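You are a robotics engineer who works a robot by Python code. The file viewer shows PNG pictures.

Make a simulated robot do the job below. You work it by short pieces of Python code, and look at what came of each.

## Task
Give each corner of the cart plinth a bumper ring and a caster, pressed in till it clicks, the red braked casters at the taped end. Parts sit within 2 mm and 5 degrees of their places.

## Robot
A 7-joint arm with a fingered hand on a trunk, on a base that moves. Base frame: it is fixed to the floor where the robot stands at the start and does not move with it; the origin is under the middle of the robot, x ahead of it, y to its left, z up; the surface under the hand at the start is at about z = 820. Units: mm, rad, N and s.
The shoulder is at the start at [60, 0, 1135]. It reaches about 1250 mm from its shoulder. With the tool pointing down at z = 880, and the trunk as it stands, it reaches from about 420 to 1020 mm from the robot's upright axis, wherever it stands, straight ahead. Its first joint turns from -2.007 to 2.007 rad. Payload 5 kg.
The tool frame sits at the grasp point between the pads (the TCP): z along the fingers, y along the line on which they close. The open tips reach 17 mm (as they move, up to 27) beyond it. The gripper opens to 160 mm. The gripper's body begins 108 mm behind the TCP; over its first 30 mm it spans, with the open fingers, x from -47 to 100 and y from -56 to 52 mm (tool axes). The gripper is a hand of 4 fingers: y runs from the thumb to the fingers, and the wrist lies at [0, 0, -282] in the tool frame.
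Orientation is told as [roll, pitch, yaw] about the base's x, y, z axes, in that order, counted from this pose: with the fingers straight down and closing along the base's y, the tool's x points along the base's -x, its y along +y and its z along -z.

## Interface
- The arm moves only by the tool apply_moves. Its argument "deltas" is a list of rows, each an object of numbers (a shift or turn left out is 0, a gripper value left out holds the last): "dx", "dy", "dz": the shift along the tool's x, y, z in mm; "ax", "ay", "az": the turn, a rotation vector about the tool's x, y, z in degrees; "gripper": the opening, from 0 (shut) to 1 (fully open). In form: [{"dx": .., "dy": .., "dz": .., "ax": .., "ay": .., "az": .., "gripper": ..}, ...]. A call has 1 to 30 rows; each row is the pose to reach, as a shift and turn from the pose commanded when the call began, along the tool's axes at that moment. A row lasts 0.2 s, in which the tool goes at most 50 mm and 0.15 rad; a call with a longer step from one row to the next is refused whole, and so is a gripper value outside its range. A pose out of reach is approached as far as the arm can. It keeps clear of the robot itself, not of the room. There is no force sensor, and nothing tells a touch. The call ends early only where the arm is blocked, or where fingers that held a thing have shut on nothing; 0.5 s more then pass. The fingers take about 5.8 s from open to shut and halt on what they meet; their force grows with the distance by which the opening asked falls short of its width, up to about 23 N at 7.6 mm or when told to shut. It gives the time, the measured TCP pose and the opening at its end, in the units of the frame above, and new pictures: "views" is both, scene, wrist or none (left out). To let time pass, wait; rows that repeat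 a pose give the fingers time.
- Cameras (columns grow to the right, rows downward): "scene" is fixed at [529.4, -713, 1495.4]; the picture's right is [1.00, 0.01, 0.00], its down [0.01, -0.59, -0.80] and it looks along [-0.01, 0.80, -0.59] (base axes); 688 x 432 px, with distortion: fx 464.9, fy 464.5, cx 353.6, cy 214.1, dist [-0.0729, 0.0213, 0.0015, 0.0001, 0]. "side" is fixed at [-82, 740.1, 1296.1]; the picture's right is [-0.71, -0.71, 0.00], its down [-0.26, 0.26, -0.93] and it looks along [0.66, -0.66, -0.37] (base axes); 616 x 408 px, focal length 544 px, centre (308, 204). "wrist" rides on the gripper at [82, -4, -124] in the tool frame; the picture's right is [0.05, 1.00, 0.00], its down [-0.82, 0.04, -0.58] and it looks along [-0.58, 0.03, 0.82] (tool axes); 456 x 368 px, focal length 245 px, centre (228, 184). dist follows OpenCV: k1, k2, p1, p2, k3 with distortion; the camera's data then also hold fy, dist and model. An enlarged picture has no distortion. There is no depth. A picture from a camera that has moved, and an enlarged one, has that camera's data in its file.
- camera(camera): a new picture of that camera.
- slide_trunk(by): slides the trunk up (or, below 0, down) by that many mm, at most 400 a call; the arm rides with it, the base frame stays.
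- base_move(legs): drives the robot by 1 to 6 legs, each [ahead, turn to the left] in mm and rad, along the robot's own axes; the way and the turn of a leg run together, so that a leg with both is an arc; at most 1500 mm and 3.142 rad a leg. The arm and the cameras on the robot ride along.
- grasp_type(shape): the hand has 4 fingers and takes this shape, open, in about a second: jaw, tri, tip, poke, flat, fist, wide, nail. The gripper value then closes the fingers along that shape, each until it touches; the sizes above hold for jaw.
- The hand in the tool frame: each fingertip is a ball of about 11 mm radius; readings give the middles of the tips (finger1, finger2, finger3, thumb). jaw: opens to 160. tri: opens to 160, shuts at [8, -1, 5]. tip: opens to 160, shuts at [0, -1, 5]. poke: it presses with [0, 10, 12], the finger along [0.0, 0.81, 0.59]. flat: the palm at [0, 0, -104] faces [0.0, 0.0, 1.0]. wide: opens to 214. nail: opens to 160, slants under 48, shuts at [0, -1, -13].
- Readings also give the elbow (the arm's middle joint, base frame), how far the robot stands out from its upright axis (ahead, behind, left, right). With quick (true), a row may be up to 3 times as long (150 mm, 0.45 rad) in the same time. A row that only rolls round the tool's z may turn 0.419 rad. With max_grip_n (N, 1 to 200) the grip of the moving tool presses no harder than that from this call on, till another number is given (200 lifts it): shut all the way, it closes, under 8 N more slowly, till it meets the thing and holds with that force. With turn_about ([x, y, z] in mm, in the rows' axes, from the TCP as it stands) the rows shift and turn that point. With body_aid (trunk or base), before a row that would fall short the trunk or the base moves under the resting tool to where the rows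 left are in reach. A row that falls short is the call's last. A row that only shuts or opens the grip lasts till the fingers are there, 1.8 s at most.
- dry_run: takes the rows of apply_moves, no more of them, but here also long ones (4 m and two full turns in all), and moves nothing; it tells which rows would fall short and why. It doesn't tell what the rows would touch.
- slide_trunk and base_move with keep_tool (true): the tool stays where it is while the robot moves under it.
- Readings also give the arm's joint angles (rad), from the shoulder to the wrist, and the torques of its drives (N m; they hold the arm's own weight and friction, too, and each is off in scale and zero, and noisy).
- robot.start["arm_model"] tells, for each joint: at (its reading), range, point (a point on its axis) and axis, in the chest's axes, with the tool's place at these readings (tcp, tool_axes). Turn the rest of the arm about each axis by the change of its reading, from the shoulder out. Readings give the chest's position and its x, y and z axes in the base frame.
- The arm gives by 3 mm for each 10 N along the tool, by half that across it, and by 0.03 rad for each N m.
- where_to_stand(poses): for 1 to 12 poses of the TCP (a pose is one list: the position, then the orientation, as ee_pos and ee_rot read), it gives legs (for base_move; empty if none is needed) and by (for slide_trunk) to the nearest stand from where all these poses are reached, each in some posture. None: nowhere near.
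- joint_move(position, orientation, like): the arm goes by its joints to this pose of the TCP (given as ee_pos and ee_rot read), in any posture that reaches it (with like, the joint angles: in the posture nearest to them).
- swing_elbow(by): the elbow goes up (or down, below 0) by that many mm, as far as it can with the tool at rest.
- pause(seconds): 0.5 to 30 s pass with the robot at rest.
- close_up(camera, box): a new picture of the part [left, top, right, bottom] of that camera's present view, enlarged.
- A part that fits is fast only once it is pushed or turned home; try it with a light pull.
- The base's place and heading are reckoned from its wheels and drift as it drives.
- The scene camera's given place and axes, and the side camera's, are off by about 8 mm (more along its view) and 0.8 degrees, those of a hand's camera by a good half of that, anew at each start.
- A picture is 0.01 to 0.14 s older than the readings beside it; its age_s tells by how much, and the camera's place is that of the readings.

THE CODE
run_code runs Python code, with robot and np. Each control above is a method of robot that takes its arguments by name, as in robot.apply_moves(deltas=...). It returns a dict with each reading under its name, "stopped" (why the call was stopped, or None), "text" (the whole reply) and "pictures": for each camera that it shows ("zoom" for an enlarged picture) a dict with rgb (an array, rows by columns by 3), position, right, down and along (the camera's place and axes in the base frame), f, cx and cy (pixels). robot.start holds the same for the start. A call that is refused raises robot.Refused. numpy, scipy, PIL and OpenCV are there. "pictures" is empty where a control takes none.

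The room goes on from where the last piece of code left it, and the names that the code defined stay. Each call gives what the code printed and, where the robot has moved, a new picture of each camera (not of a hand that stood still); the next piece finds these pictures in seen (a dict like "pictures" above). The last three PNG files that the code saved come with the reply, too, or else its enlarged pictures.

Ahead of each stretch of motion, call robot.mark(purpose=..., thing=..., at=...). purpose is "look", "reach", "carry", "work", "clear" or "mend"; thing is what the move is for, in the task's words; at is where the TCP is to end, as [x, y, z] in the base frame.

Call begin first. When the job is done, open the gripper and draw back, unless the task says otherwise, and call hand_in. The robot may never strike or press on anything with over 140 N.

Request:
begin()

```text
The code runs in /workdir/runs/start0.
time: 0.0
ee_pos: [718.2, 141.3, 1115.5]
ee_rot: [-0.001, 0.0, 0.0]
opening: 160.0
shape: jaw
fingertips: [[29.3, 89.6, 7.6], [0.1, 89.9, 6.7], [-29.7, 90.2, 7.1], [1.1, -92.7, 4.4]]
joint angles: [0.195, 0.475, 0.557, 1.628, -0.272, 1.117, -1.14]
joint torques: [-2.19, -46.97, 1.85, -18.82, 0.45, -0.33, -0.22]
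elbow: [321.5, -31.2, 1563.1]
trunk travel left (down, up): [-490.0, 500.0]
robot x, y, heading: [-3.1, -1.6, 0.001]
stands out: [780.0, 310.0, 350.0, 350.0]
chest position: [-0.6, -1.1, 1134.5]
chest axes: [[1.0, 0.0, -0.0001], [0.0, 1.0, -0.0001], [0.0001, 0.0001, 1.0]]
at 0 s; pictures: scene, wrist, side
```

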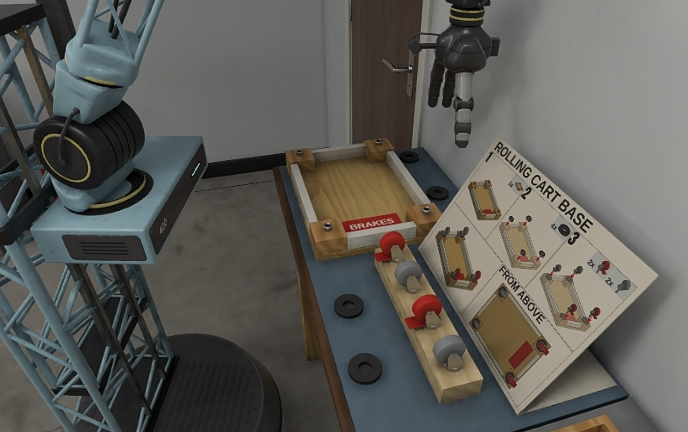

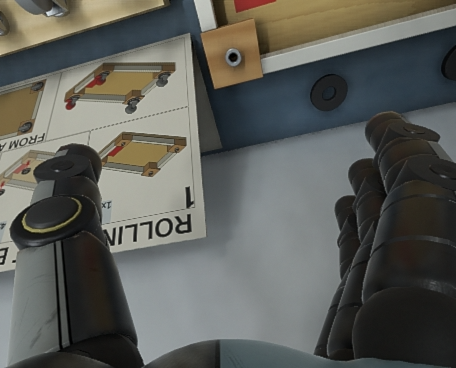

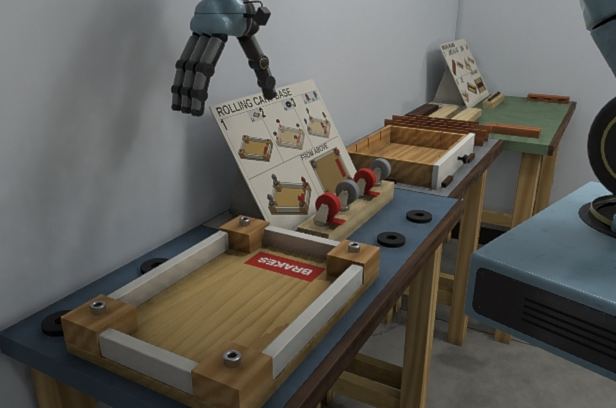

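```python
print(robot.start.keys())
print(robot.start['arm_model'])
for k,v in robot.start['pictures'].items():
    print(k,{a:b for a,b in v.items() if a!='rgb'})
r=robot.close_up(camera='scene',box=[420,130,670,420])
r=robot.close_up(camera='scene',box=[320,215,500,410])
r=robot.close_up(camera='scene',box=[275,125,465,270])
print(r['text'])
```

```text
dict_keys(['stopped', 'text', 'time', 'ee_pos', 'ee_rot', 'opening', 'shape', 'fingertips', 'joint angles', 'joint torques', 'elbow', 'trunk travel left (down, up)', 'robot x, y, heading', 'stands out', 'chest position', 'chest axes', 'pictures', 'arm_model'])
{'at': [0.19618, 0.47421, 0.55711, 1.62769, -0.2721, 1.11788, -1.1397], 'range': [[-1.95477, 1.95477], [-0.31416, 2.70526], [-2.56563, 2.56563], [0.03491, 2.56563], [-2.86234, 2.86234], [-2.00713, 2.00713], [-3.00197, 3.00197]], 'point': [[59.9, -0.1, -99.9], [59.9, -0.1, 0.1], [127.0, -13.5, 133.3], [319.9, -28.5, 427.5], [461.8, 23.9, 400.4], [717.7, 141.7, 263.3], [717.7, 141.7, 193.3]], 'axis': [[0.0001, 0.0001, -1.0], [0.1949, 0.9808, 0.0001], [0.4478, -0.0891, 0.8897], [-0.2959, 0.9242, 0.2415], [0.8169, 0.3759, -0.4375], [-0.4181, 0.9084, -0.0002], [0.0002, -0.0001, -1.0]], 'slides': [False, False, False, False, False, False, False], 'tcp': [717.8, 141.7, -18.4], 'tool_axes': [[-1.0, -0.0002, -0.0002], [-0.0002, 1.0, -0.0001], [0.0002, -0.0001, -1.0]]}
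scene {'position': array([ 529.4, -713. , 1495.4]), 'right': array([0.9999, 0.0142, 0.    ]), 'down': array([ 0.0084, -0.5944, -0.8042]), 'along': array([-0.0114,  0.8041, -0.5944]), 'f': 464.9, 'cx': 353.6, 'cy': 214.1, 'fy': 464.5, 'dist': array([-0.0729,  0.0213,  0.0015,  0.0001,  0.    ]), 'model': 'radial', 'age_s': 0.104}
wrist {'position': array([ 637.9,  139.5, 1240.1]), 'right': array([-5.080e-02,  9.988e-01, -7.000e-04]), 'down': array([0.8159, 0.0419, 0.5767]), 'along': array([ 0.576 ,  0.0287, -0.817 ]), 'f': 244.6, 'cx': 228.0, 'cy': 184.0, 'age_s': 0.125}
side {'position': array([ -82. ,  740.1, 1296.1]), 'right': array([-0.7057, -0.7085,  0.    ]), 'down': array([-0.2609,  0.2599, -0.9297]), 'along': array([ 0.6587, -0.6562, -0.3682]), 'f': 543.6, 'cx': 308.0, 'cy': 204.0, 'age_s': 0.124}
2.97 times; it has an f, cx and cy of its own
at 0 s; pictures: 002_zoom.png, 003_zoom.png, 004_zoom.png
```

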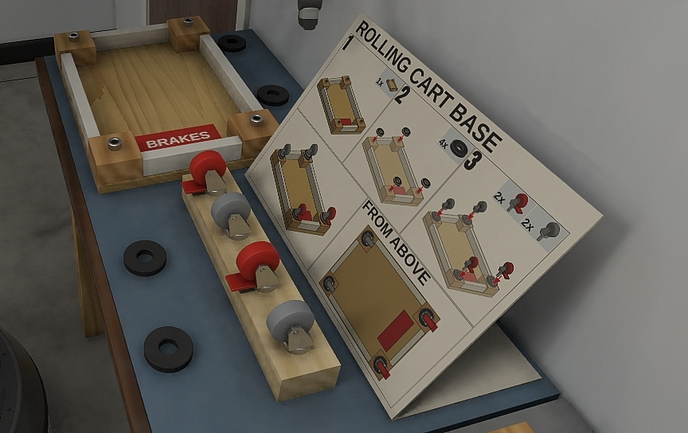

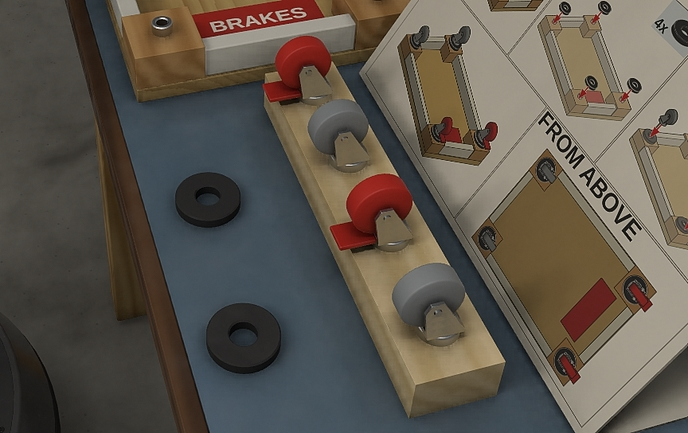

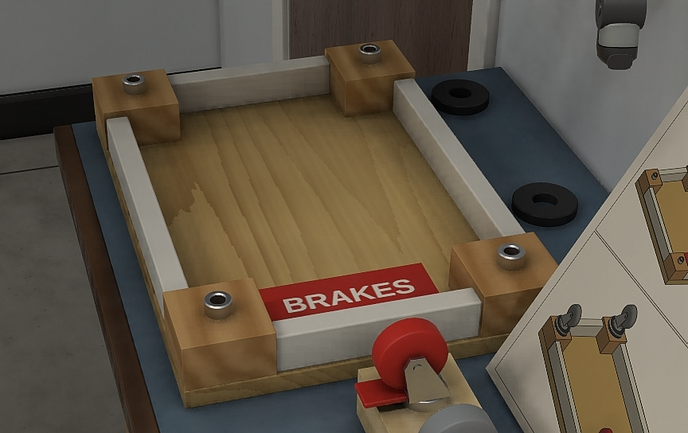

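```python
r=robot.close_up(camera='scene',box=[460,270,570,400])
r=robot.close_up(camera='scene',box=[525,240,645,345])
r=robot.close_up(camera='scene',box=[425,200,560,300])
```

```text
at 0 s; pictures: 005_zoom.png, 006_zoom.png, 007_zoom.png
```

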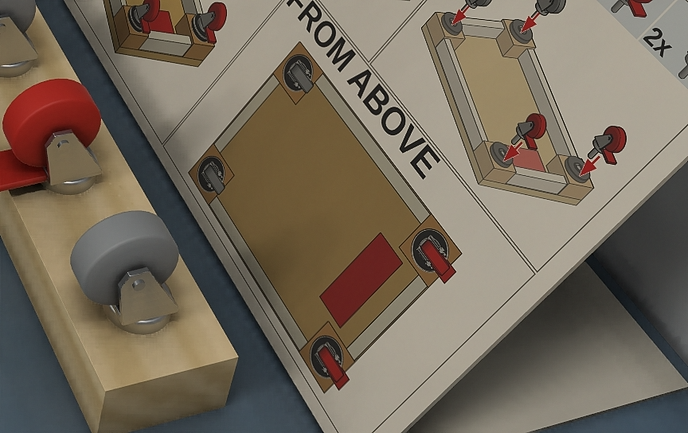

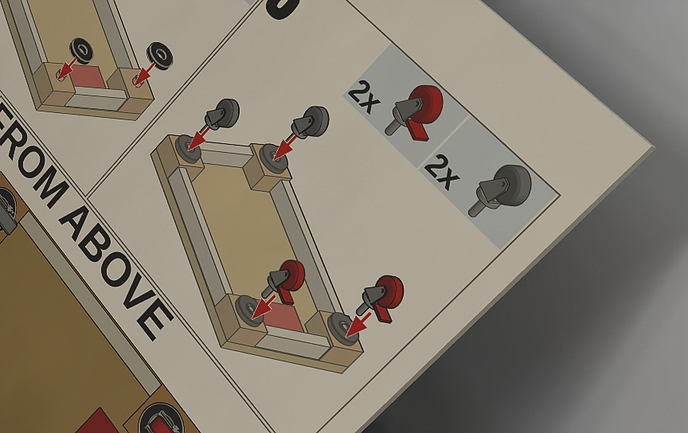

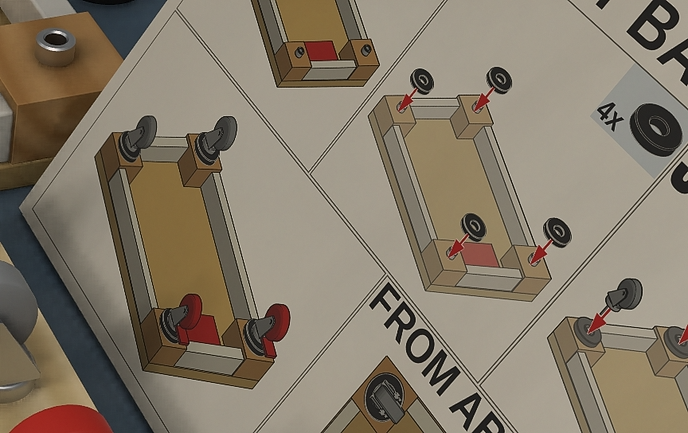

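```python
r=robot.close_up(camera='side',box=[295,145,415,240])
r=robot.close_up(camera='side',box=[30,200,400,408])
r=robot.close_up(camera='wrist',box=[0,0,228,184])
```

```text
at 0 s; pictures: 008_zoom.png, 009_zoom.png, 010_zoom.png
```

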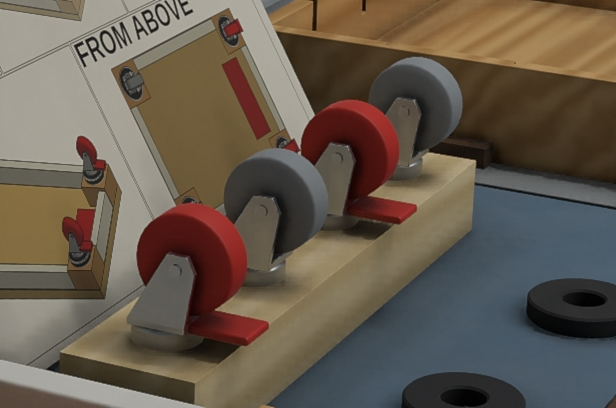

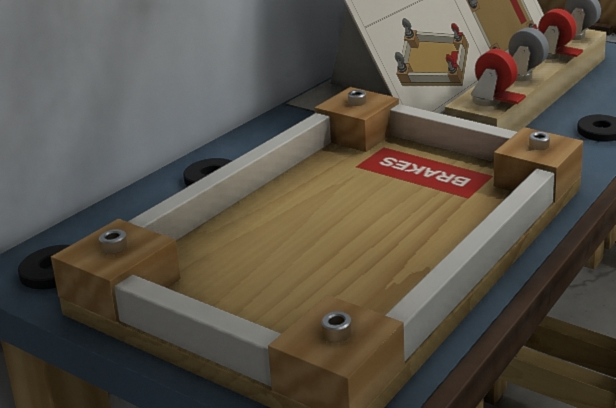

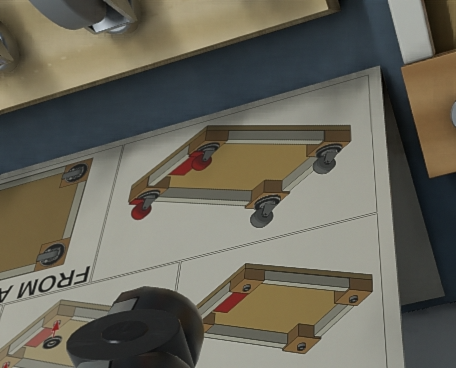

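```python
import cv2, pickle
from PIL import Image, ImageDraw
from scipy.spatial.transform import Rotation as Rot
from scipy.optimize import least_squares
np.set_printoptions(precision=2,suppress=True,linewidth=150)
def camR(p): return np.array([p['right'],p['down'],p['along']],float)
def Kof(p): return np.array([[p['f'],0,p['cx']],[0,p.get('fy',p['f']),p['cy']],[0,0,1.]])
def ray(p,uv):
    d=p.get('dist',None)
    if d is not None:
        x=cv2.undistortPoints(np.array([[uv]],float),Kof(p),np.array(d,float))[0,0]
    else: x=[(uv[0]-p['cx'])/p['f'],(uv[1]-p['cy'])/p.get('fy',p['f'])]
    v=camR(p).T@np.array([x[0],x[1],1.]); return np.array(p['position'],float),v/np.linalg.norm(v)
def proj(p,P):
    P=np.atleast_2d(np.array(P,float)); c=(P-p['position'])@camR(p).T
    d=p.get('dist',None)
    if d is not None:
        u=cv2.projectPoints(c,np.zeros(3),np.zeros(3),Kof(p),np.array(d,float))[0][:,0]
    else: u=np.stack([c[:,0]/c[:,2]*p['f']+p['cx'],c[:,1]/c[:,2]*p.get('fy',p['f'])+p['cy']],1)
    return u if len(u)>1 else u[0]
def onz(p,uv,z):
    o,v=ray(p,uv); return o+v*(z-o[2])/v[2]
def tri(obs):
    A=np.zeros((3,3));b=np.zeros(3);rs=[ray(p,uv) for p,uv in obs]
    for o,v in rs:
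        M=np.eye(3)-np.outer(v,v);A+=M;b+=M@o
    X=np.linalg.solve(A,b)
    return X,[np.linalg.norm(np.cross(X-o,v)) for o,v in rs]
S0=robot.start['pictures']; sc,sd,wr=S0['scene'],S0['side'],S0['wrist']
pts={'sNL':[(sc,(327.5,226)),(sd,(354,244.5))],'sNR':[(sc,(425.5,208.5)),(sd,(244.5,218.5)),(wr,(233,57))],
'sFL':[(sc,(299,151)),(sd,(232.5,355.5))],'sFR':[(sc,(378.5,141)),(sd,(97.5,304.5))],
'r1':[(sc,(348.5,304)),(sd,(391,237))],'r2':[(sc,(365,366)),(sd,(418.5,215))],'r3':[(sc,(437.5,191)),(wr,(328,92))],
'c1':[(sc,(393,243)),(sd,(329,206))],'c4':[(sc,(450,350)),(sd,(379,169))]}
for k,o in pts.items(): print(k,*tri(o))
print(onz(sc,(408.5,156),830))
```

```text
sNL [464.53  78.5  880.16] [np.float64(3.271400313568689), np.float64(3.271400313568666)]
sNR [684.48 146.92 881.85] [np.float64(5.272978574345371), np.float64(3.5102785741722733), np.float64(2.3841237383837086)]
sFL [366.65 417.2  878.74] [np.float64(4.856518004630345), np.float64(4.856518004630294)]
sFR [587.77 483.21 879.37] [np.float64(6.814439263350871), np.float64(6.81443926335107)]
r1 [512.3  -94.19 822.64] [np.float64(1.8192099749414), np.float64(1.819209974941392)]
r2 [ 542.61 -234.83  821.39] [np.float64(0.7229630587228505), np.float64(0.722963058722828)]
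r3 [738.14 312.09 816.31] [np.float64(1.4869233939100728), np.float64(1.4869233939102562)]
c1 [598.43   3.17 894.85] [np.float64(0.19114340837147478), np.float64(0.19114340837134747)]
c4 [ 675.2  -255.45  894.64] [np.float64(1.349877398665963), np.float64(1.3498773986659691)]
[672.21 473.94 830.  ]
at 0 s; pictures: none, as the robot has not moved
```

```python
def zoom(cam,base,P,fac=6):
    uv=proj(base,P); H,W=base['rgb'].shape[:2]; w,h=W/fac,H/fac
    l=np.clip(uv[0]-w/2,0,W-w);t=np.clip(uv[1]-h/2,0,H-h)
    r=robot.close_up(camera=cam,box=[int(round(l)),int(round(t)),int(round(l+w)),int(round(t+h))])
    return r['pictures']['zoom']
def save(name,*ims,cols=None):
    ims=[i['rgb'] if isinstance(i,dict) else i for i in ims]
    cols=cols or len(ims); H=max(i.shape[0] for i in ims);W=max(i.shape[1] for i in ims)
    rows=(len(ims)+cols-1)//cols; out=np.zeros((rows*H,cols*W,3),np.uint8)
    for k,i in enumerate(ims): out[k//cols*H:k//cols*H+i.shape[0],k%cols*W:k%cols*W+i.shape[1]]=i
    Image.fromarray(out).save(name)
G={'sNL':[464.5,78.5,880],'sNR':[684.5,147,880],'sFL':[366.6,417.2,880],'sFR':[587.8,483.2,880],
'r1':[512.3,-94.2,822],'r2':[542.6,-234.8,822],'r3':[738,312,822],'r4':[675,485,822],
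'c1':[598.4,3.2,885],'c2':[624,-83,885],'c3':[650,-169,885],'c4':[675.2,-255.5,885]}
Z={}
for k in G:
    Z['scene',k]=zoom('scene',sc,G[k]); Z['side',k]=zoom('side',sd,G[k])
for k in ['sNR','r3']: Z['wrist',k]=zoom('wrist',wr,G[k])
print({a:b for a,b in Z['scene','sNL'].items() if a!='rgb'})
save('a.png',*[Z['scene',k] for k in ['sNL','sNR','sFL','sFR']],cols=2)
save('b.png',*[Z['side',k] for k in ['sNL','sNR','sFL','sFR']],cols=2)
save('c.png',Z['wrist','sNR'],Z['wrist','r3'])
```

```text
{'position': array([ 529.4, -713. , 1495.4]), 'right': array([1.  , 0.01, 0.  ]), 'down': array([ 0.01, -0.59, -0.8 ]), 'along': array([-0.01,  0.8 , -0.59]), 'f': 2776.4, 'cx': 494.5, 'cy': 151.3, 'age_s': 0.104}
at 0 s; pictures: a.png, b.png, c.png
```

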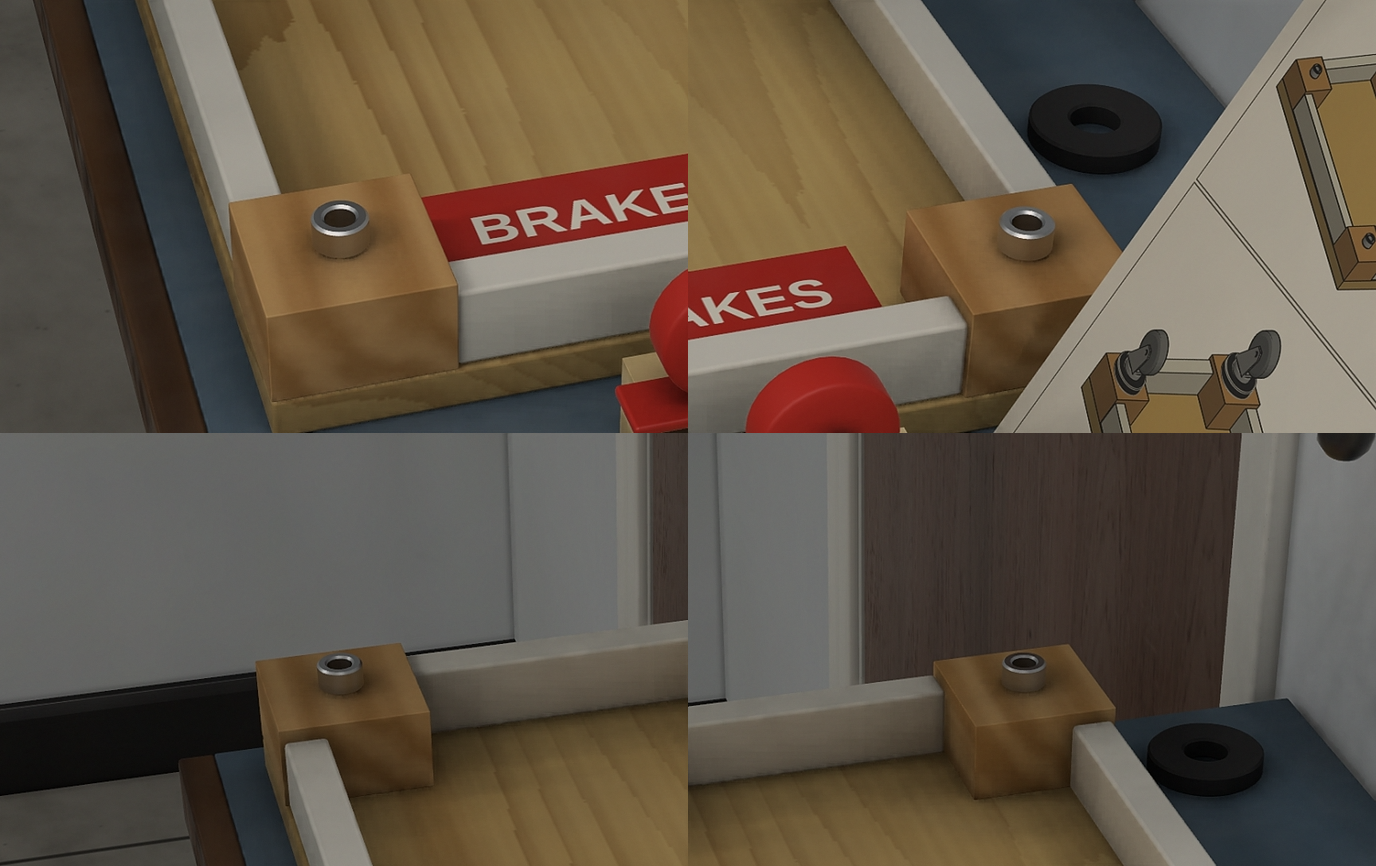

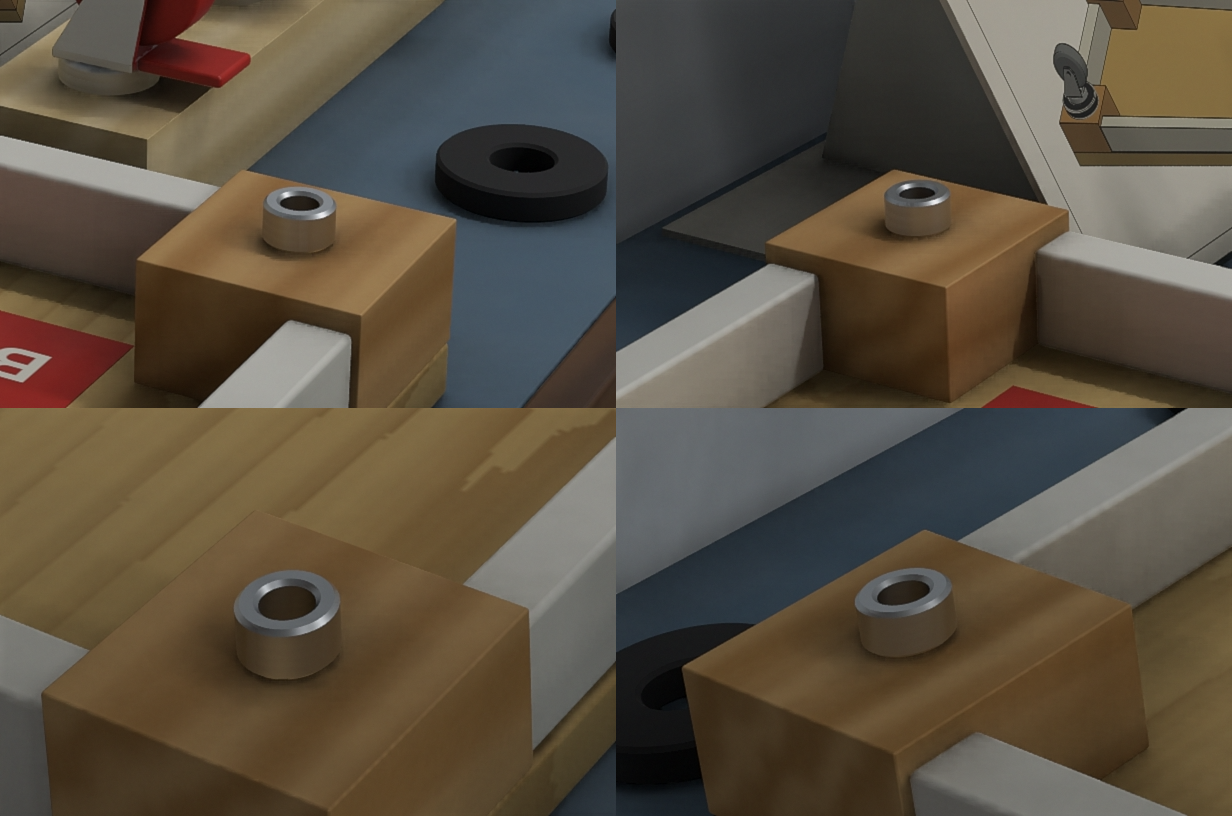

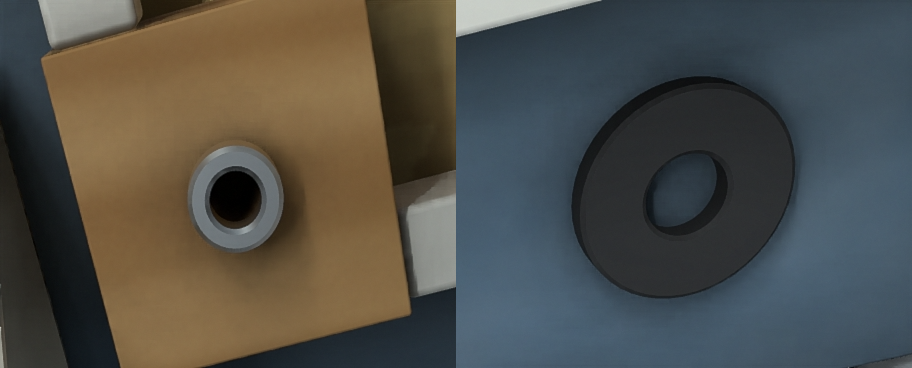

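```python
save('a.png',*[Z['scene',k] for k in ['c1','c2','c3','c4']],cols=2)
save('b.png',*[Z['side',k] for k in ['c1','c3','r1','r4']],cols=2)
save('c.png',Z['scene','r1'],Z['scene','r2'],Z['side','r3'],Z['scene','r3'],cols=2)
```

```text
at 0 s; pictures: a.png, b.png, c.png
```

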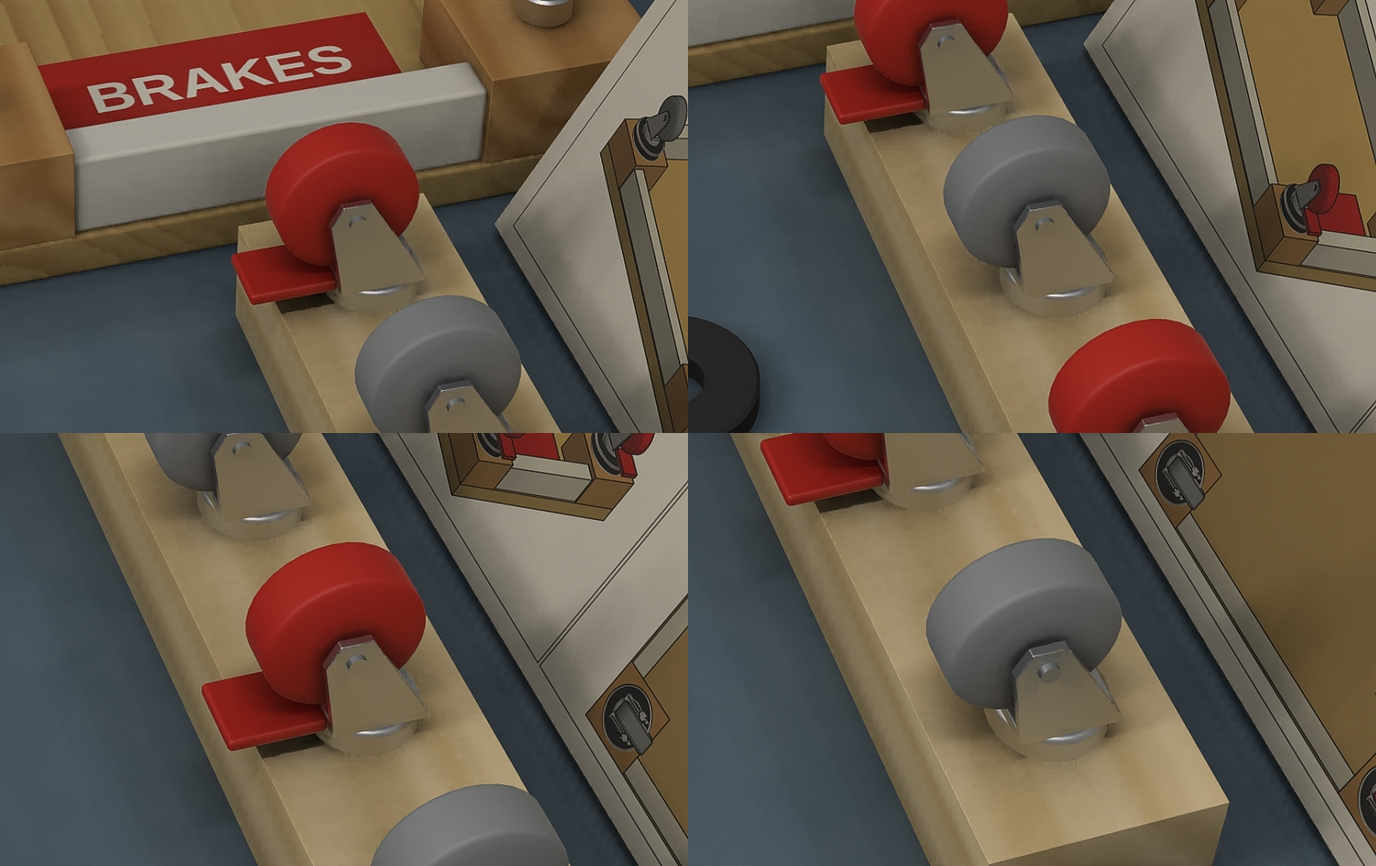

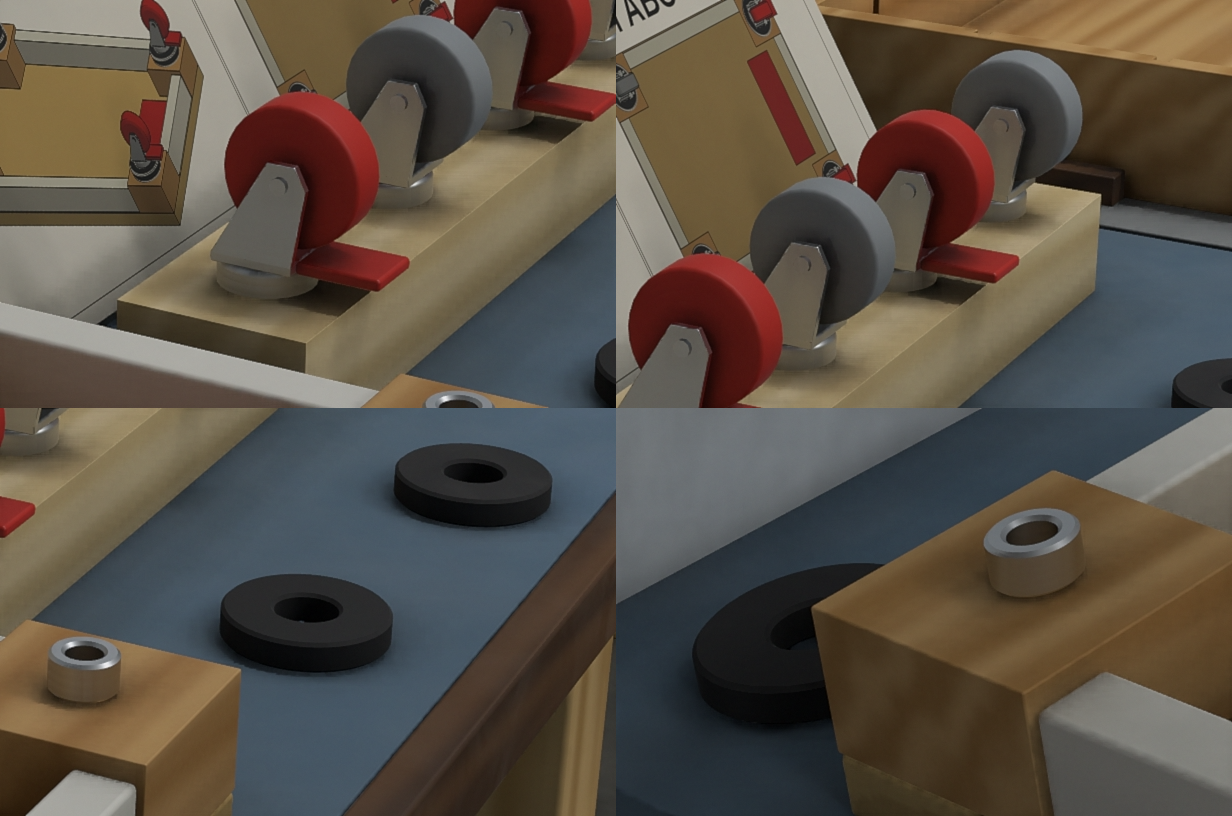

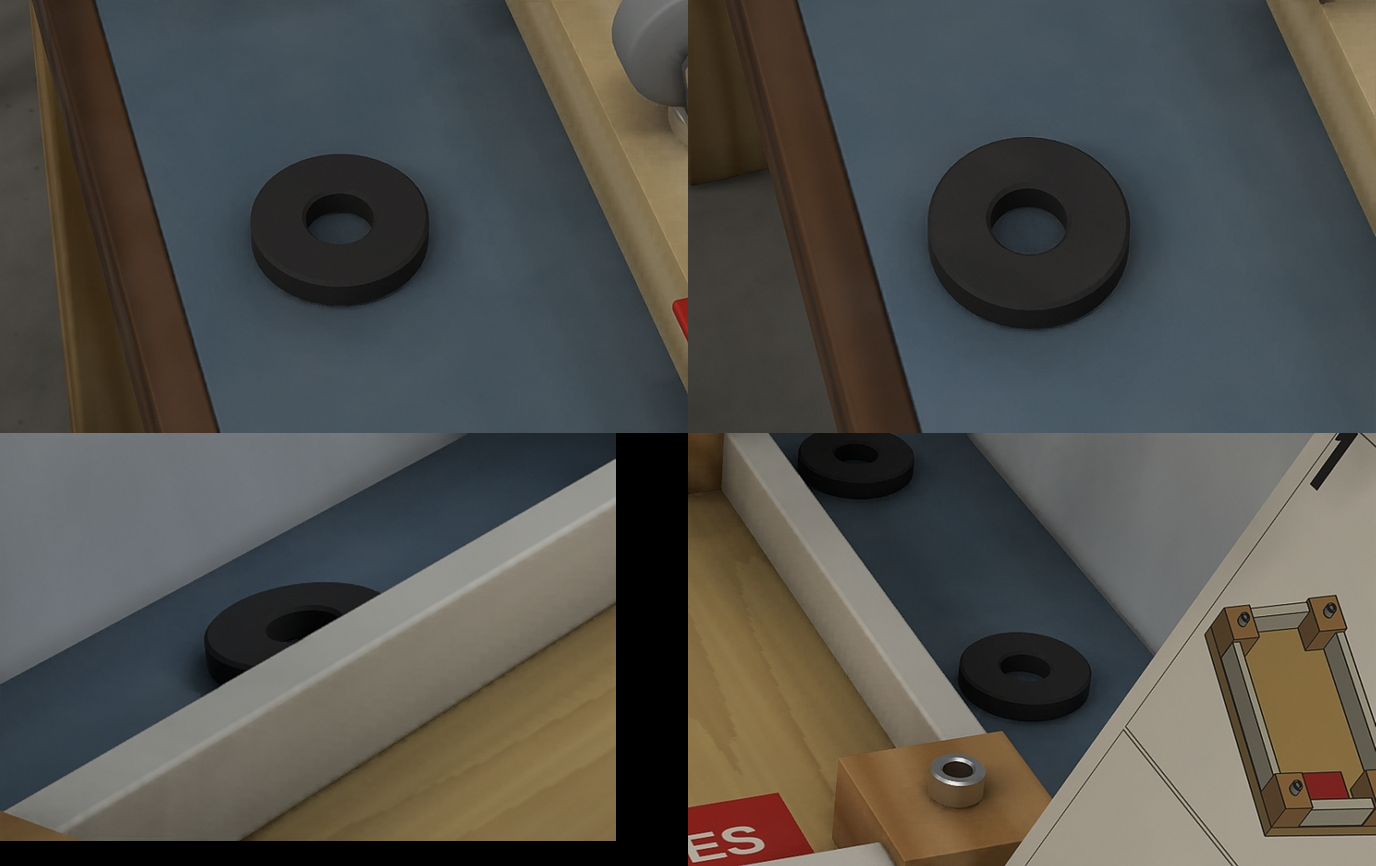

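```python
R0=np.diag([-1.,1,-1])
def toolR(rpy): return Rot.from_euler('xyz',rpy).as_matrix()@R0
st=robot.start
def tag(p,s):
    p['tp']=np.array(s['ee_pos'],float); p['tR']=toolR(s['ee_rot']); return p
tag(wr,st)
for k in ['sNR','r3']: tag(Z['wrist',k],st)
print(wr['tR'].T@(wr['position']-wr['tp']), (camR(wr)@wr['tR']).round(4).tolist())
OBS=[]  # (cam,pic,name,uv,sigma)
def add(cam,pic,d,off=(0,0),sig=1.2):
    for n,uv in d.items(): OBS.append((cam,pic,n,np.array(uv,float)-off,sig))
add('scene',Z['scene','sNL'],{'sNL':(340,216.5),'sNL.FL':(229,204),'sNL.FR':(409,175),'sNL.NR':(457,284),'sNL.NL':(267,319)})
add('scene',Z['scene','sNR'],{'sNR':(1027.5,221.5),'sNR.FL':(907,211),'sNR.FR':(1073,184),'r3':(1094.5,119.5)},(688,0))
add('scene',Z['scene','sFL'],{'sFL':(340,663),'sFL.FL':(256,661),'sFL.FR':(401,644),'sFL.NR':(432,711),'sFL.NL':(279,731)},(0,433))
add('scene',Z['scene','sFR'],{'sFR':(1024,662),'sFR.FL':(933,661),'sFR.FR':(1070,645),'sFR.NR':(1115,708),'sFR.NL':(974,727),'r4':(1206,750.5)},(688,433))
add('side',Z['side','sNL'],{'sNL':(299.5,201.5),'sNL.NR':(245,170),'sNL.NL':(456,219),'sNL.FL':(361,316),'sNL.FR':(138,261)})
add('side',Z['side','sNR'],{'sNR':(917.5,192.5),'sNR.NR':(895,170),'sNR.NL':(1068,211),'sNR.FL':(947,288),'sNR.FR':(766,242)},(616,0))
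add('side',Z['side','sFL'],{'sFL':(287,600.5),'sFL.NR':(254,511),'sFL.NL':(528,608),'sFL.FL':(328,808),'sFL.FR':(42,694)},(0,408))
add('side',Z['side','sFR'],{'sFR':(903,590.5),'sFR.NR':(924,530),'sFR.NL':(1132,606),'sFR.FL':(895,753),'sFR.FR':(682,668)},(616,408))
add('wrist',Z['wrist','sNR'],{'sNR':(235.5,197.5),'sNR.NL':(43,59),'sNR.FR':(410,315)})
add('wrist',Z['wrist','r3'],{'r3':(688,193)},(456,0),2)
add('scene',Z['scene','r1'],{'r1':(339.5,217)})
add('scene',Z['scene','r2'],{'r2':(1028.5,219.5)},(688,0))
add('side',Z['side','r1'],{'r1':(307.5,607.5),'r2':(474.5,471)},(0,408))
add('scene',Z['scene','c1'],{'k.FL':(238,226),'k.FR':(423,194)})
add('scene',Z['scene','c4'],{'k.NR':(1228,802),'k.NL':(989,864)},(688,433))
add('side',Z['side','c1'],{'k.FL':(305,343),'k.FR':(118,299)})
add('side',Z['side','c3'],{'k.NL':(1101,194)},(616,0))
print(Z['scene','sNL']['rgb'].shape,Z['side','sNL']['rgb'].shape)
PAR=dict(px=526,py=281,th=0.288,a=230,b=350,w=66,zb=872,zs=882,zr=824,r1x=512,r1y=-94,r2x=542,r2y=-235,r3x=738,r3y=312,r4x=675,r4y=485,kx=645,ky=-125,kth=0.288,kw=64,kl=350,kz=850)
for c in ['scene','side','wrist']:
    for j in range(6): PAR[c+str(j)]=0.
sg={'L':-1,'R':1,'N':-1,'F':1}
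def uvv(th): return np.array([np.cos(th),np.sin(th),0]),np.array([-np.sin(th),np.cos(th),0])
def point(n,P=None):
    P=P or PAR
    if n[0]=='s':
        u,v=uvv(P['th']); c=np.array([P['px'],P['py'],0])+u*sg[n[2]]*P['a']/2+v*sg[n[1]]*P['b']/2
        if '.' in n: return c+u*sg[n[5]]*P['w']/2+v*sg[n[4]]*P['w']/2+[0,0,P['zb']]
        return c+[0,0,P['zs']]
    if n[0]=='r': return np.array([P[n+'x'],P[n+'y'],P['zr']])
    if n[0]=='k':
        u,v=uvv(P['kth']); return np.array([P['kx'],P['ky'],P['kz']])+u*sg[n[3]]*P['kw']/2+v*sg[n[2]]*P['kl']/2
    return np.array([P[n+'x'],P[n+'y'],P[n+'z']])
def fix(cam,p,P=None):
    P=P or PAR; e=np.array([P[cam+str(j)] for j in range(6)]); R=camR(p)
    q=dict(p); q['position']=np.array(p['position'])+R.T@e[:3]
    R2=Rot.from_rotvec(np.radians(e[3:])).as_matrix().T@R
    if 'vid' in p and p['vid']+'0' in P:
        g=np.array([P[p['vid']+str(j)] for j in range(6)]); dR=Rot.from_rotvec(np.radians(g[3:])).as_matrix()
        q['position']=p['tp']+g[:3]+dR@(q['position']-p['tp']); R2=R2@dR.T
    q['right'],q['down'],q['along']=R2; return q
EXTRA=[lambda P:(P['zr']-830)/6]
def BA(verbose=True):
    keys=list(PAR)
    def res(x):
        P=dict(zip(keys,x)); r=[];cache={}
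        for cam,p,n,uv,s in OBS:
            if id(p) not in cache: cache[id(p)]=fix(cam,p,P)
            r+=list((proj(cache[id(p)],point(n,P))-uv)/s)
        for c,k in [('scene',1),('side',1),('wrist',.55)]:
            r+=[P[c+str(j)]/(s*k) for j,s in enumerate([5,5,8,.5,.5,.5])]
        for k in keys:
            if k[0]=='v': r.append(P[k]/(0.3 if int(k[-1])<3 else 0.06))
        r+=[f(P) for f in EXTRA]
        return np.array(r)
    s=least_squares(res,[PAR[k] for k in keys],loss='soft_l1',f_scale=2,x_scale='jac')
    PAR.update(zip(keys,s.x)); sd_=np.sqrt(np.diag(np.linalg.pinv(s.jac.T@s.jac)))
    if verbose:
        print(' '.join(f'{k}={PAR[k]:.{4 if "th" in k else 2}f}({e:.2f})' for k,e in zip(keys,sd_) if k[0]!='v'))
        r=res(s.x)
        print('rms',np.sqrt(np.mean(r[:2*len(OBS)]**2)),[(o[0],o[2],(r[2*i:2*i+2]*o[4]).round(1).tolist()) for i,o in enumerate(OBS) if np.hypot(*r[2*i:2*i+2])>2])
BA()
z1=robot.close_up(camera='side',box=[160,0,300,125])['pictures']['zoom']
z2=robot.close_up(camera='scene',box=[400,30,520,155])['pictures']['zoom']
save('a.png',z1,z2)
```

```text
[  80.3    -1.92 -124.6 ] [[0.0508, 0.9988, -0.0003], [-0.8159, 0.0413, -0.5767], [-0.576, 0.0295, 0.817]]
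(433, 688, 3) (408, 616, 3)
px=525.79(2.82) py=284.96(2.85) th=0.2821(0.00) a=229.95(1.35) b=350.37(2.05) w=69.33(0.42) zb=875.91(3.06) zs=887.96(3.02) zr=829.19(3.22) r1x=512.96(2.79) r1y=-90.38(2.86) r2x=543.42(2.88) r2y=-233.18(3.26) r3x=738.10(3.14) r3y=310.95(3.26) r4x=680.38(3.25) r4y=505.89(3.96) kx=647.89(2.87) ky=-118.55(2.95) kth=0.2809(0.00) kw=69.49(0.52) kl=349.70(2.07) kz=860.31(3.12) scene0=1.11(3.57) scene1=0.40(2.98) scene2=-1.71(5.69) scene3=0.59(0.07) scene4=0.05(0.15) scene5=0.06(0.12) side0=0.60(3.65) side1=2.22(2.77) side2=4.42(5.92) side3=0.31(0.04) side4=-0.09(0.16) side5=-0.22(0.08) wrist0=0.54(2.45) wrist1=0.26(2.34) wrist2=-2.58(3.02) wrist3=0.07(0.25) wrist4=-0.10(0.24) wrist5=0.07(0.20)
rms 0.6611593011883605 [('scene', 'sFL.NR', [-2.6, 0.6]), ('side', 'sNL.NR', [-2.8, 0.0])]
at 0 s; pictures: a.png
```

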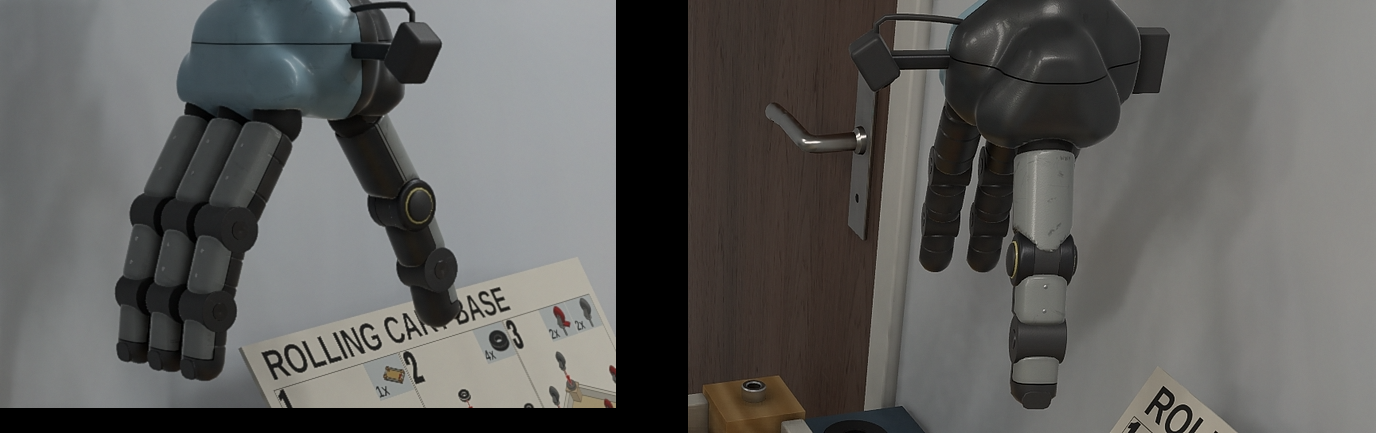

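```python
EXTRA+=[lambda P:(P['a']-230)/.2,lambda P:(P['b']-350)/.2]
BA(False)
fs,fd,fw=fix('scene',sc),fix('side',sd),fix('wrist',wr)
U,V=uvv(PAR['th'])
def loc(X): X=np.array(X); d=X-[PAR['px'],PAR['py'],0]; return np.array([d@U,d@V,X[2]])
TL=tri([(fix('scene',z2),(1158-688,367)),(fix('side',z1),(241,347))]);TR=tri([(fs,(658,275)),(fix('side',z1),(577,258))])
print('TL',TL,loc(TL[0]));print('TR',TR,loc(TR[0]))
print('BL',loc(onz(fs,(419,248),820)),'BR',loc(onz(fs,(518,415),820)))
print('table back edge',loc(onz(fw,(202,155),820)),loc(onz(fw,(456,103),820)),loc(onz(fix('scene',Z['scene','sFR']),(1288-688,699-433),820)))
for n in ['r1','r2','r3','r4','k.FL','k.NR']: print(n,point(n),loc(point(n)))
# axle pins
def onv(p,uv,v):
    o,d=ray(p,uv); t=(v-loc(o)[1])/(d@V); return loc(o+t*d)
kc=loc([PAR['kx'],PAR['ky'],PAR['kz']]);print(kc)
for hw in [13,15,17]:
    print(hw,onv(fix('scene',Z['scene','c1']),(358,221),kc[1]+135-hw),onv(fix('side',Z['side','c1']),(279,186),kc[1]+135+hw))
    print(hw,onv(fix('scene',Z['scene','c4']),(1049-688,671-433),kc[1]-135-hw),onv(fix('side',Z['side','c3']),(1004-616,126),kc[1]-135+hw))
th=PAR['th']
poses=[list(point(n)+[0,0,15])+[0,0,th] for n in ['r1','r2','r3','r4','sNL','sNR','sFL','sFR']]+[list(point(n)+[0,0,80])+[0,0,th+np.pi/2] for n in ['sNL','sNR','sFL','sFR']]
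print(robot.where_to_stand(poses=[[float(x) for x in p] for p in poses])['text'])
```

```text
TL (array([ 808.62,  127.25, 1083.35]), [np.float64(0.2775893412058214), np.float64(0.2775893412057835)]) [ 227.63 -230.   1083.35]
TR (array([ 925.14, -275.  , 1083.22]), [np.float64(0.28746913747775515), np.float64(0.2874691374778283)]) [ 227.61 -648.8  1083.22]
BL [  82.36 -225.31  820.  ] BR [  80.69 -648.51  820.  ]
table back edge [ 276.29 -272.6   820.  ] [280.14 179.23 820.  ] [277.78 225.32 820.  ]
r1 [513.1  -90.21 829.12] [-116.73 -356.64  829.12]
r2 [ 543.54 -232.94  829.12] [-127.21 -502.2   829.12]
r3 [738.24 310.92 829.12] [211.15 -34.01 829.12]
r4 [680.56 505.69 829.12] [209.94 169.12 829.12]
k.FL [566.17  39.88 860.26] [ -29.55 -246.46  860.26]
k.NR [ 729.84 -276.69  860.26] [  39.56 -596.07  860.26]
[   5.   -421.26  860.26]
13 [  -5.75 -299.26  900.14] [  -5.39 -273.26  900.19]
13 [  -5.23 -569.26  897.74] [  -7.04 -543.26  900.7 ]
15 [  -6.56 -301.26  901.94] [  -6.42 -271.26  901.08]
15 [  -6.6  -571.26  900.8 ] [  -7.82 -541.26  901.38]
17 [  -7.37 -303.26  903.74] [  -7.45 -269.26  901.98]
17 [  -7.97 -573.26  903.86] [  -8.61 -539.26  902.06]
legs: []
by: 0.0
at 0 s; pictures: scene, wrist, side
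```

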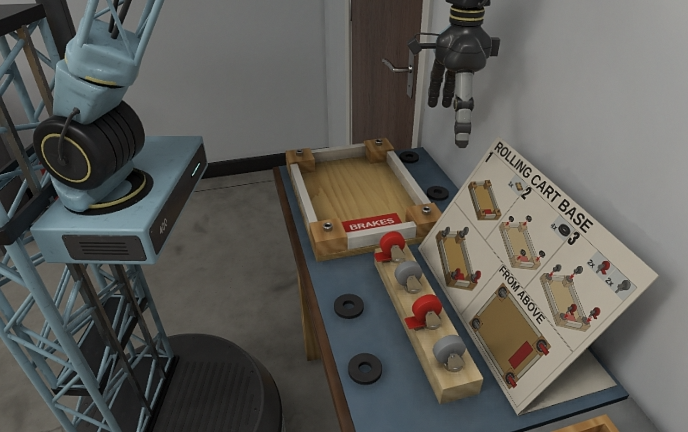

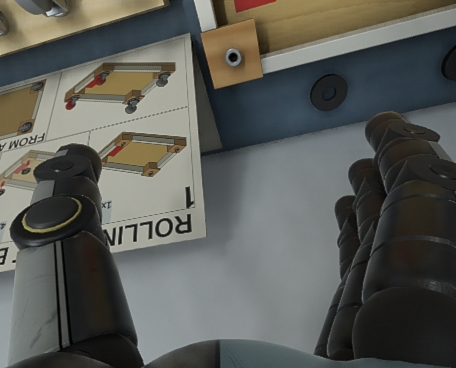

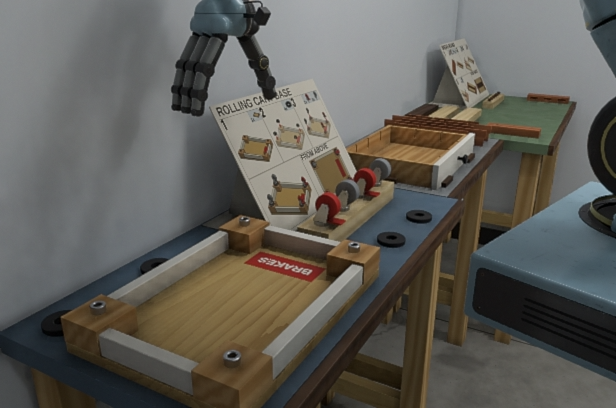

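```python
A,B=onz(fs,(205,177),0),onz(fs,(273,170),0); o,d=ray(fs,(420,135))
t=np.linalg.solve(np.array([d[:2],-(B-A)[:2]]).T,(A-o)[:2]); print('far wall',loc(A),loc(B),'corner',loc(o+t[0]*d))
CP=np.array(st['ee_pos'],float); CR=toolR(st['ee_rot']); LAST=st; LOG=[]
def yawR(y): return toolR([0,0,y])
def glob(u,v,z): return np.array([PAR['px'],PAR['py'],0])+U*u+V*v+[0,0,z]
def rows_for(poses,grips=None):
    rows=[]
    for i,(p,R) in enumerate(poses):
        d=CR.T@(np.array(p)-CP); a=np.degrees(Rot.from_matrix(CR.T@R).as_rotvec())
        row=dict(zip(['dx','dy','dz','ax','ay','az'],[float(x) for x in [*d,*a]]))
        if grips is not None and grips[i] is not None: row['gripper']=float(grips[i])
        rows.append(row)
    return rows
def show(r):
    print('t',r['time'],'stop',r['stopped'],'pos',r['ee_pos'],'err',(np.array(r['ee_pos'])-CP).round(1),'rot',np.degrees(r['ee_rot']).round(2),'open',r['opening'])
    print('  tips',np.array(r['fingertips']).tolist(),'\n  q',np.array(r['joint angles']).tolist(),'tau',np.array(r['joint torques']).tolist(),'elbow',r['elbow'],'chest',r['chest position'])
def send(poses,grips=None,quiet=False,**kw):
    global CP,CR,LAST
    r=robot.apply_moves(deltas=rows_for(poses,grips),**kw)
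    CP=np.array(poses[-1][0],float);CR=poses[-1][1];LAST=r;LOG.append((CP.copy(),CR.copy(),r))
    if not quiet: show(r)
    if r['stopped']: print(r['text'])
    return r
def path(wps,R=None,step=40,rstep=0.13,blend=40,rspan=(0,1),nmin=2):
    pts=[CP]+[np.array(w,float) for w in wps]; R=CR if R is None else R
    dense=[pts[0]]
    for i in range(1,len(pts)-1):
        a,b,c=pts[i-1:i+2]; la,lc=np.linalg.norm(b-a),np.linalg.norm(c-b)
        bl=blend[i-1] if isinstance(blend,(list,tuple)) else blend
        p0=b+(a-b)/la*min(bl,la*(.5 if i>1 else .999));p1=b+(c-b)/lc*min(bl,lc*(.5 if i<len(pts)-2 else .999))
        dense+=[(1-t)**2*p0+2*t*(1-t)*b+t*t*p1 for t in np.linspace(0,1,20)]
    dense.append(pts[-1]);dense=np.array(dense)
    s=np.r_[0,np.cumsum(np.linalg.norm(np.diff(dense,axis=0),axis=1))];L=s[-1]
    rv=Rot.from_matrix(CR.T@R).as_rotvec()
    for n in range(nmin,31):
        k=np.arange(n)+.5; w=np.minimum(1,np.minimum(k,n-k)/2.5); f=np.cumsum(w)/w.sum()
        g=np.clip((f-rspan[0])/(rspan[1]-rspan[0]),0,1)
        if np.diff(np.r_[0,f]).max()*L<=step and np.diff(np.r_[0,g]).max()*np.linalg.norm(rv)<=rstep: break
    return [(np.array([np.interp(x*L,s,dense[:,j]) for j in range(3)]),CR@Rot.from_rotvec(rv*y).as_matrix()) for x,y in zip(f,g)]
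def go(wps,R=None,grip=None,gfrom=0,kw={},**k):
    ps=path(wps,R,**k); g=None if grip is None else [grip/160 if i>=gfrom*len(ps) else None for i in range(len(ps))]
    return send(ps,g,**kw)
def mark(p,t,at): robot.mark(purpose=p,thing=t,at=[float(x) for x in at])
NV=0
def wview():
    global NV
    r=robot.camera(camera='wrist'); p=r['pictures']['wrist']; tag(p,r if 'ee_pos' in r else LAST); NV+=1; p['vid']=f'v{NV}_'; return p
def wzoom(w,P,fac=4):
    z=zoom('wrist',fix('wrist',w),P,fac)
    for k in ['tp','tR','vid']: z[k]=w[k]
    return z
def usev(w):
    for j in range(6): PAR.setdefault(w['vid']+str(j),0.)
tgt=point('r1'); tgt[2]=985
mark('reach','bumper ring',[tgt[0],tgt[1],845])
r=go([tgt+[0,0,50],tgt],yawR(PAR['th']),grip=78,blend=50)
W1=wview()
for n in ['r1','r2','sNL','sNR']: Z['w1',n]=wzoom(W1,point(n),3.5)
save('a.png',*[Z['w1',n] for n in ['r1','r2','sNL','sNR']],cols=2)
```

```text
far wall [-510.73 1659.13    0.  ] [ -89.33 1628.27    0.  ] corner [ 868.   1558.16  152.46]
t 2.9 stop None pos [512.4, -88.4, 985.2] err [-0.7  1.8  0.2] rot [ 0.23 -0.23 16.1 ] open 77.6
  tips [[29.6, 48.9, 5.8], [-0.3, 49.0, 6.2], [-29.9, 49.1, 5.4], [-0.1, -52.0, 4.6]] 
  q [0.663, 0.253, 0.515, 2.283, -0.199, 0.646, -1.857] tau [-2.15, -31.2, -0.4, -13.5, 0.28, -0.33, -0.12] elbow [200.1, -85.9, 1607.9] chest [-0.7, -1.1, 1134.5]
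at 3 s; pictures: scene, wrist, side, a.png
```

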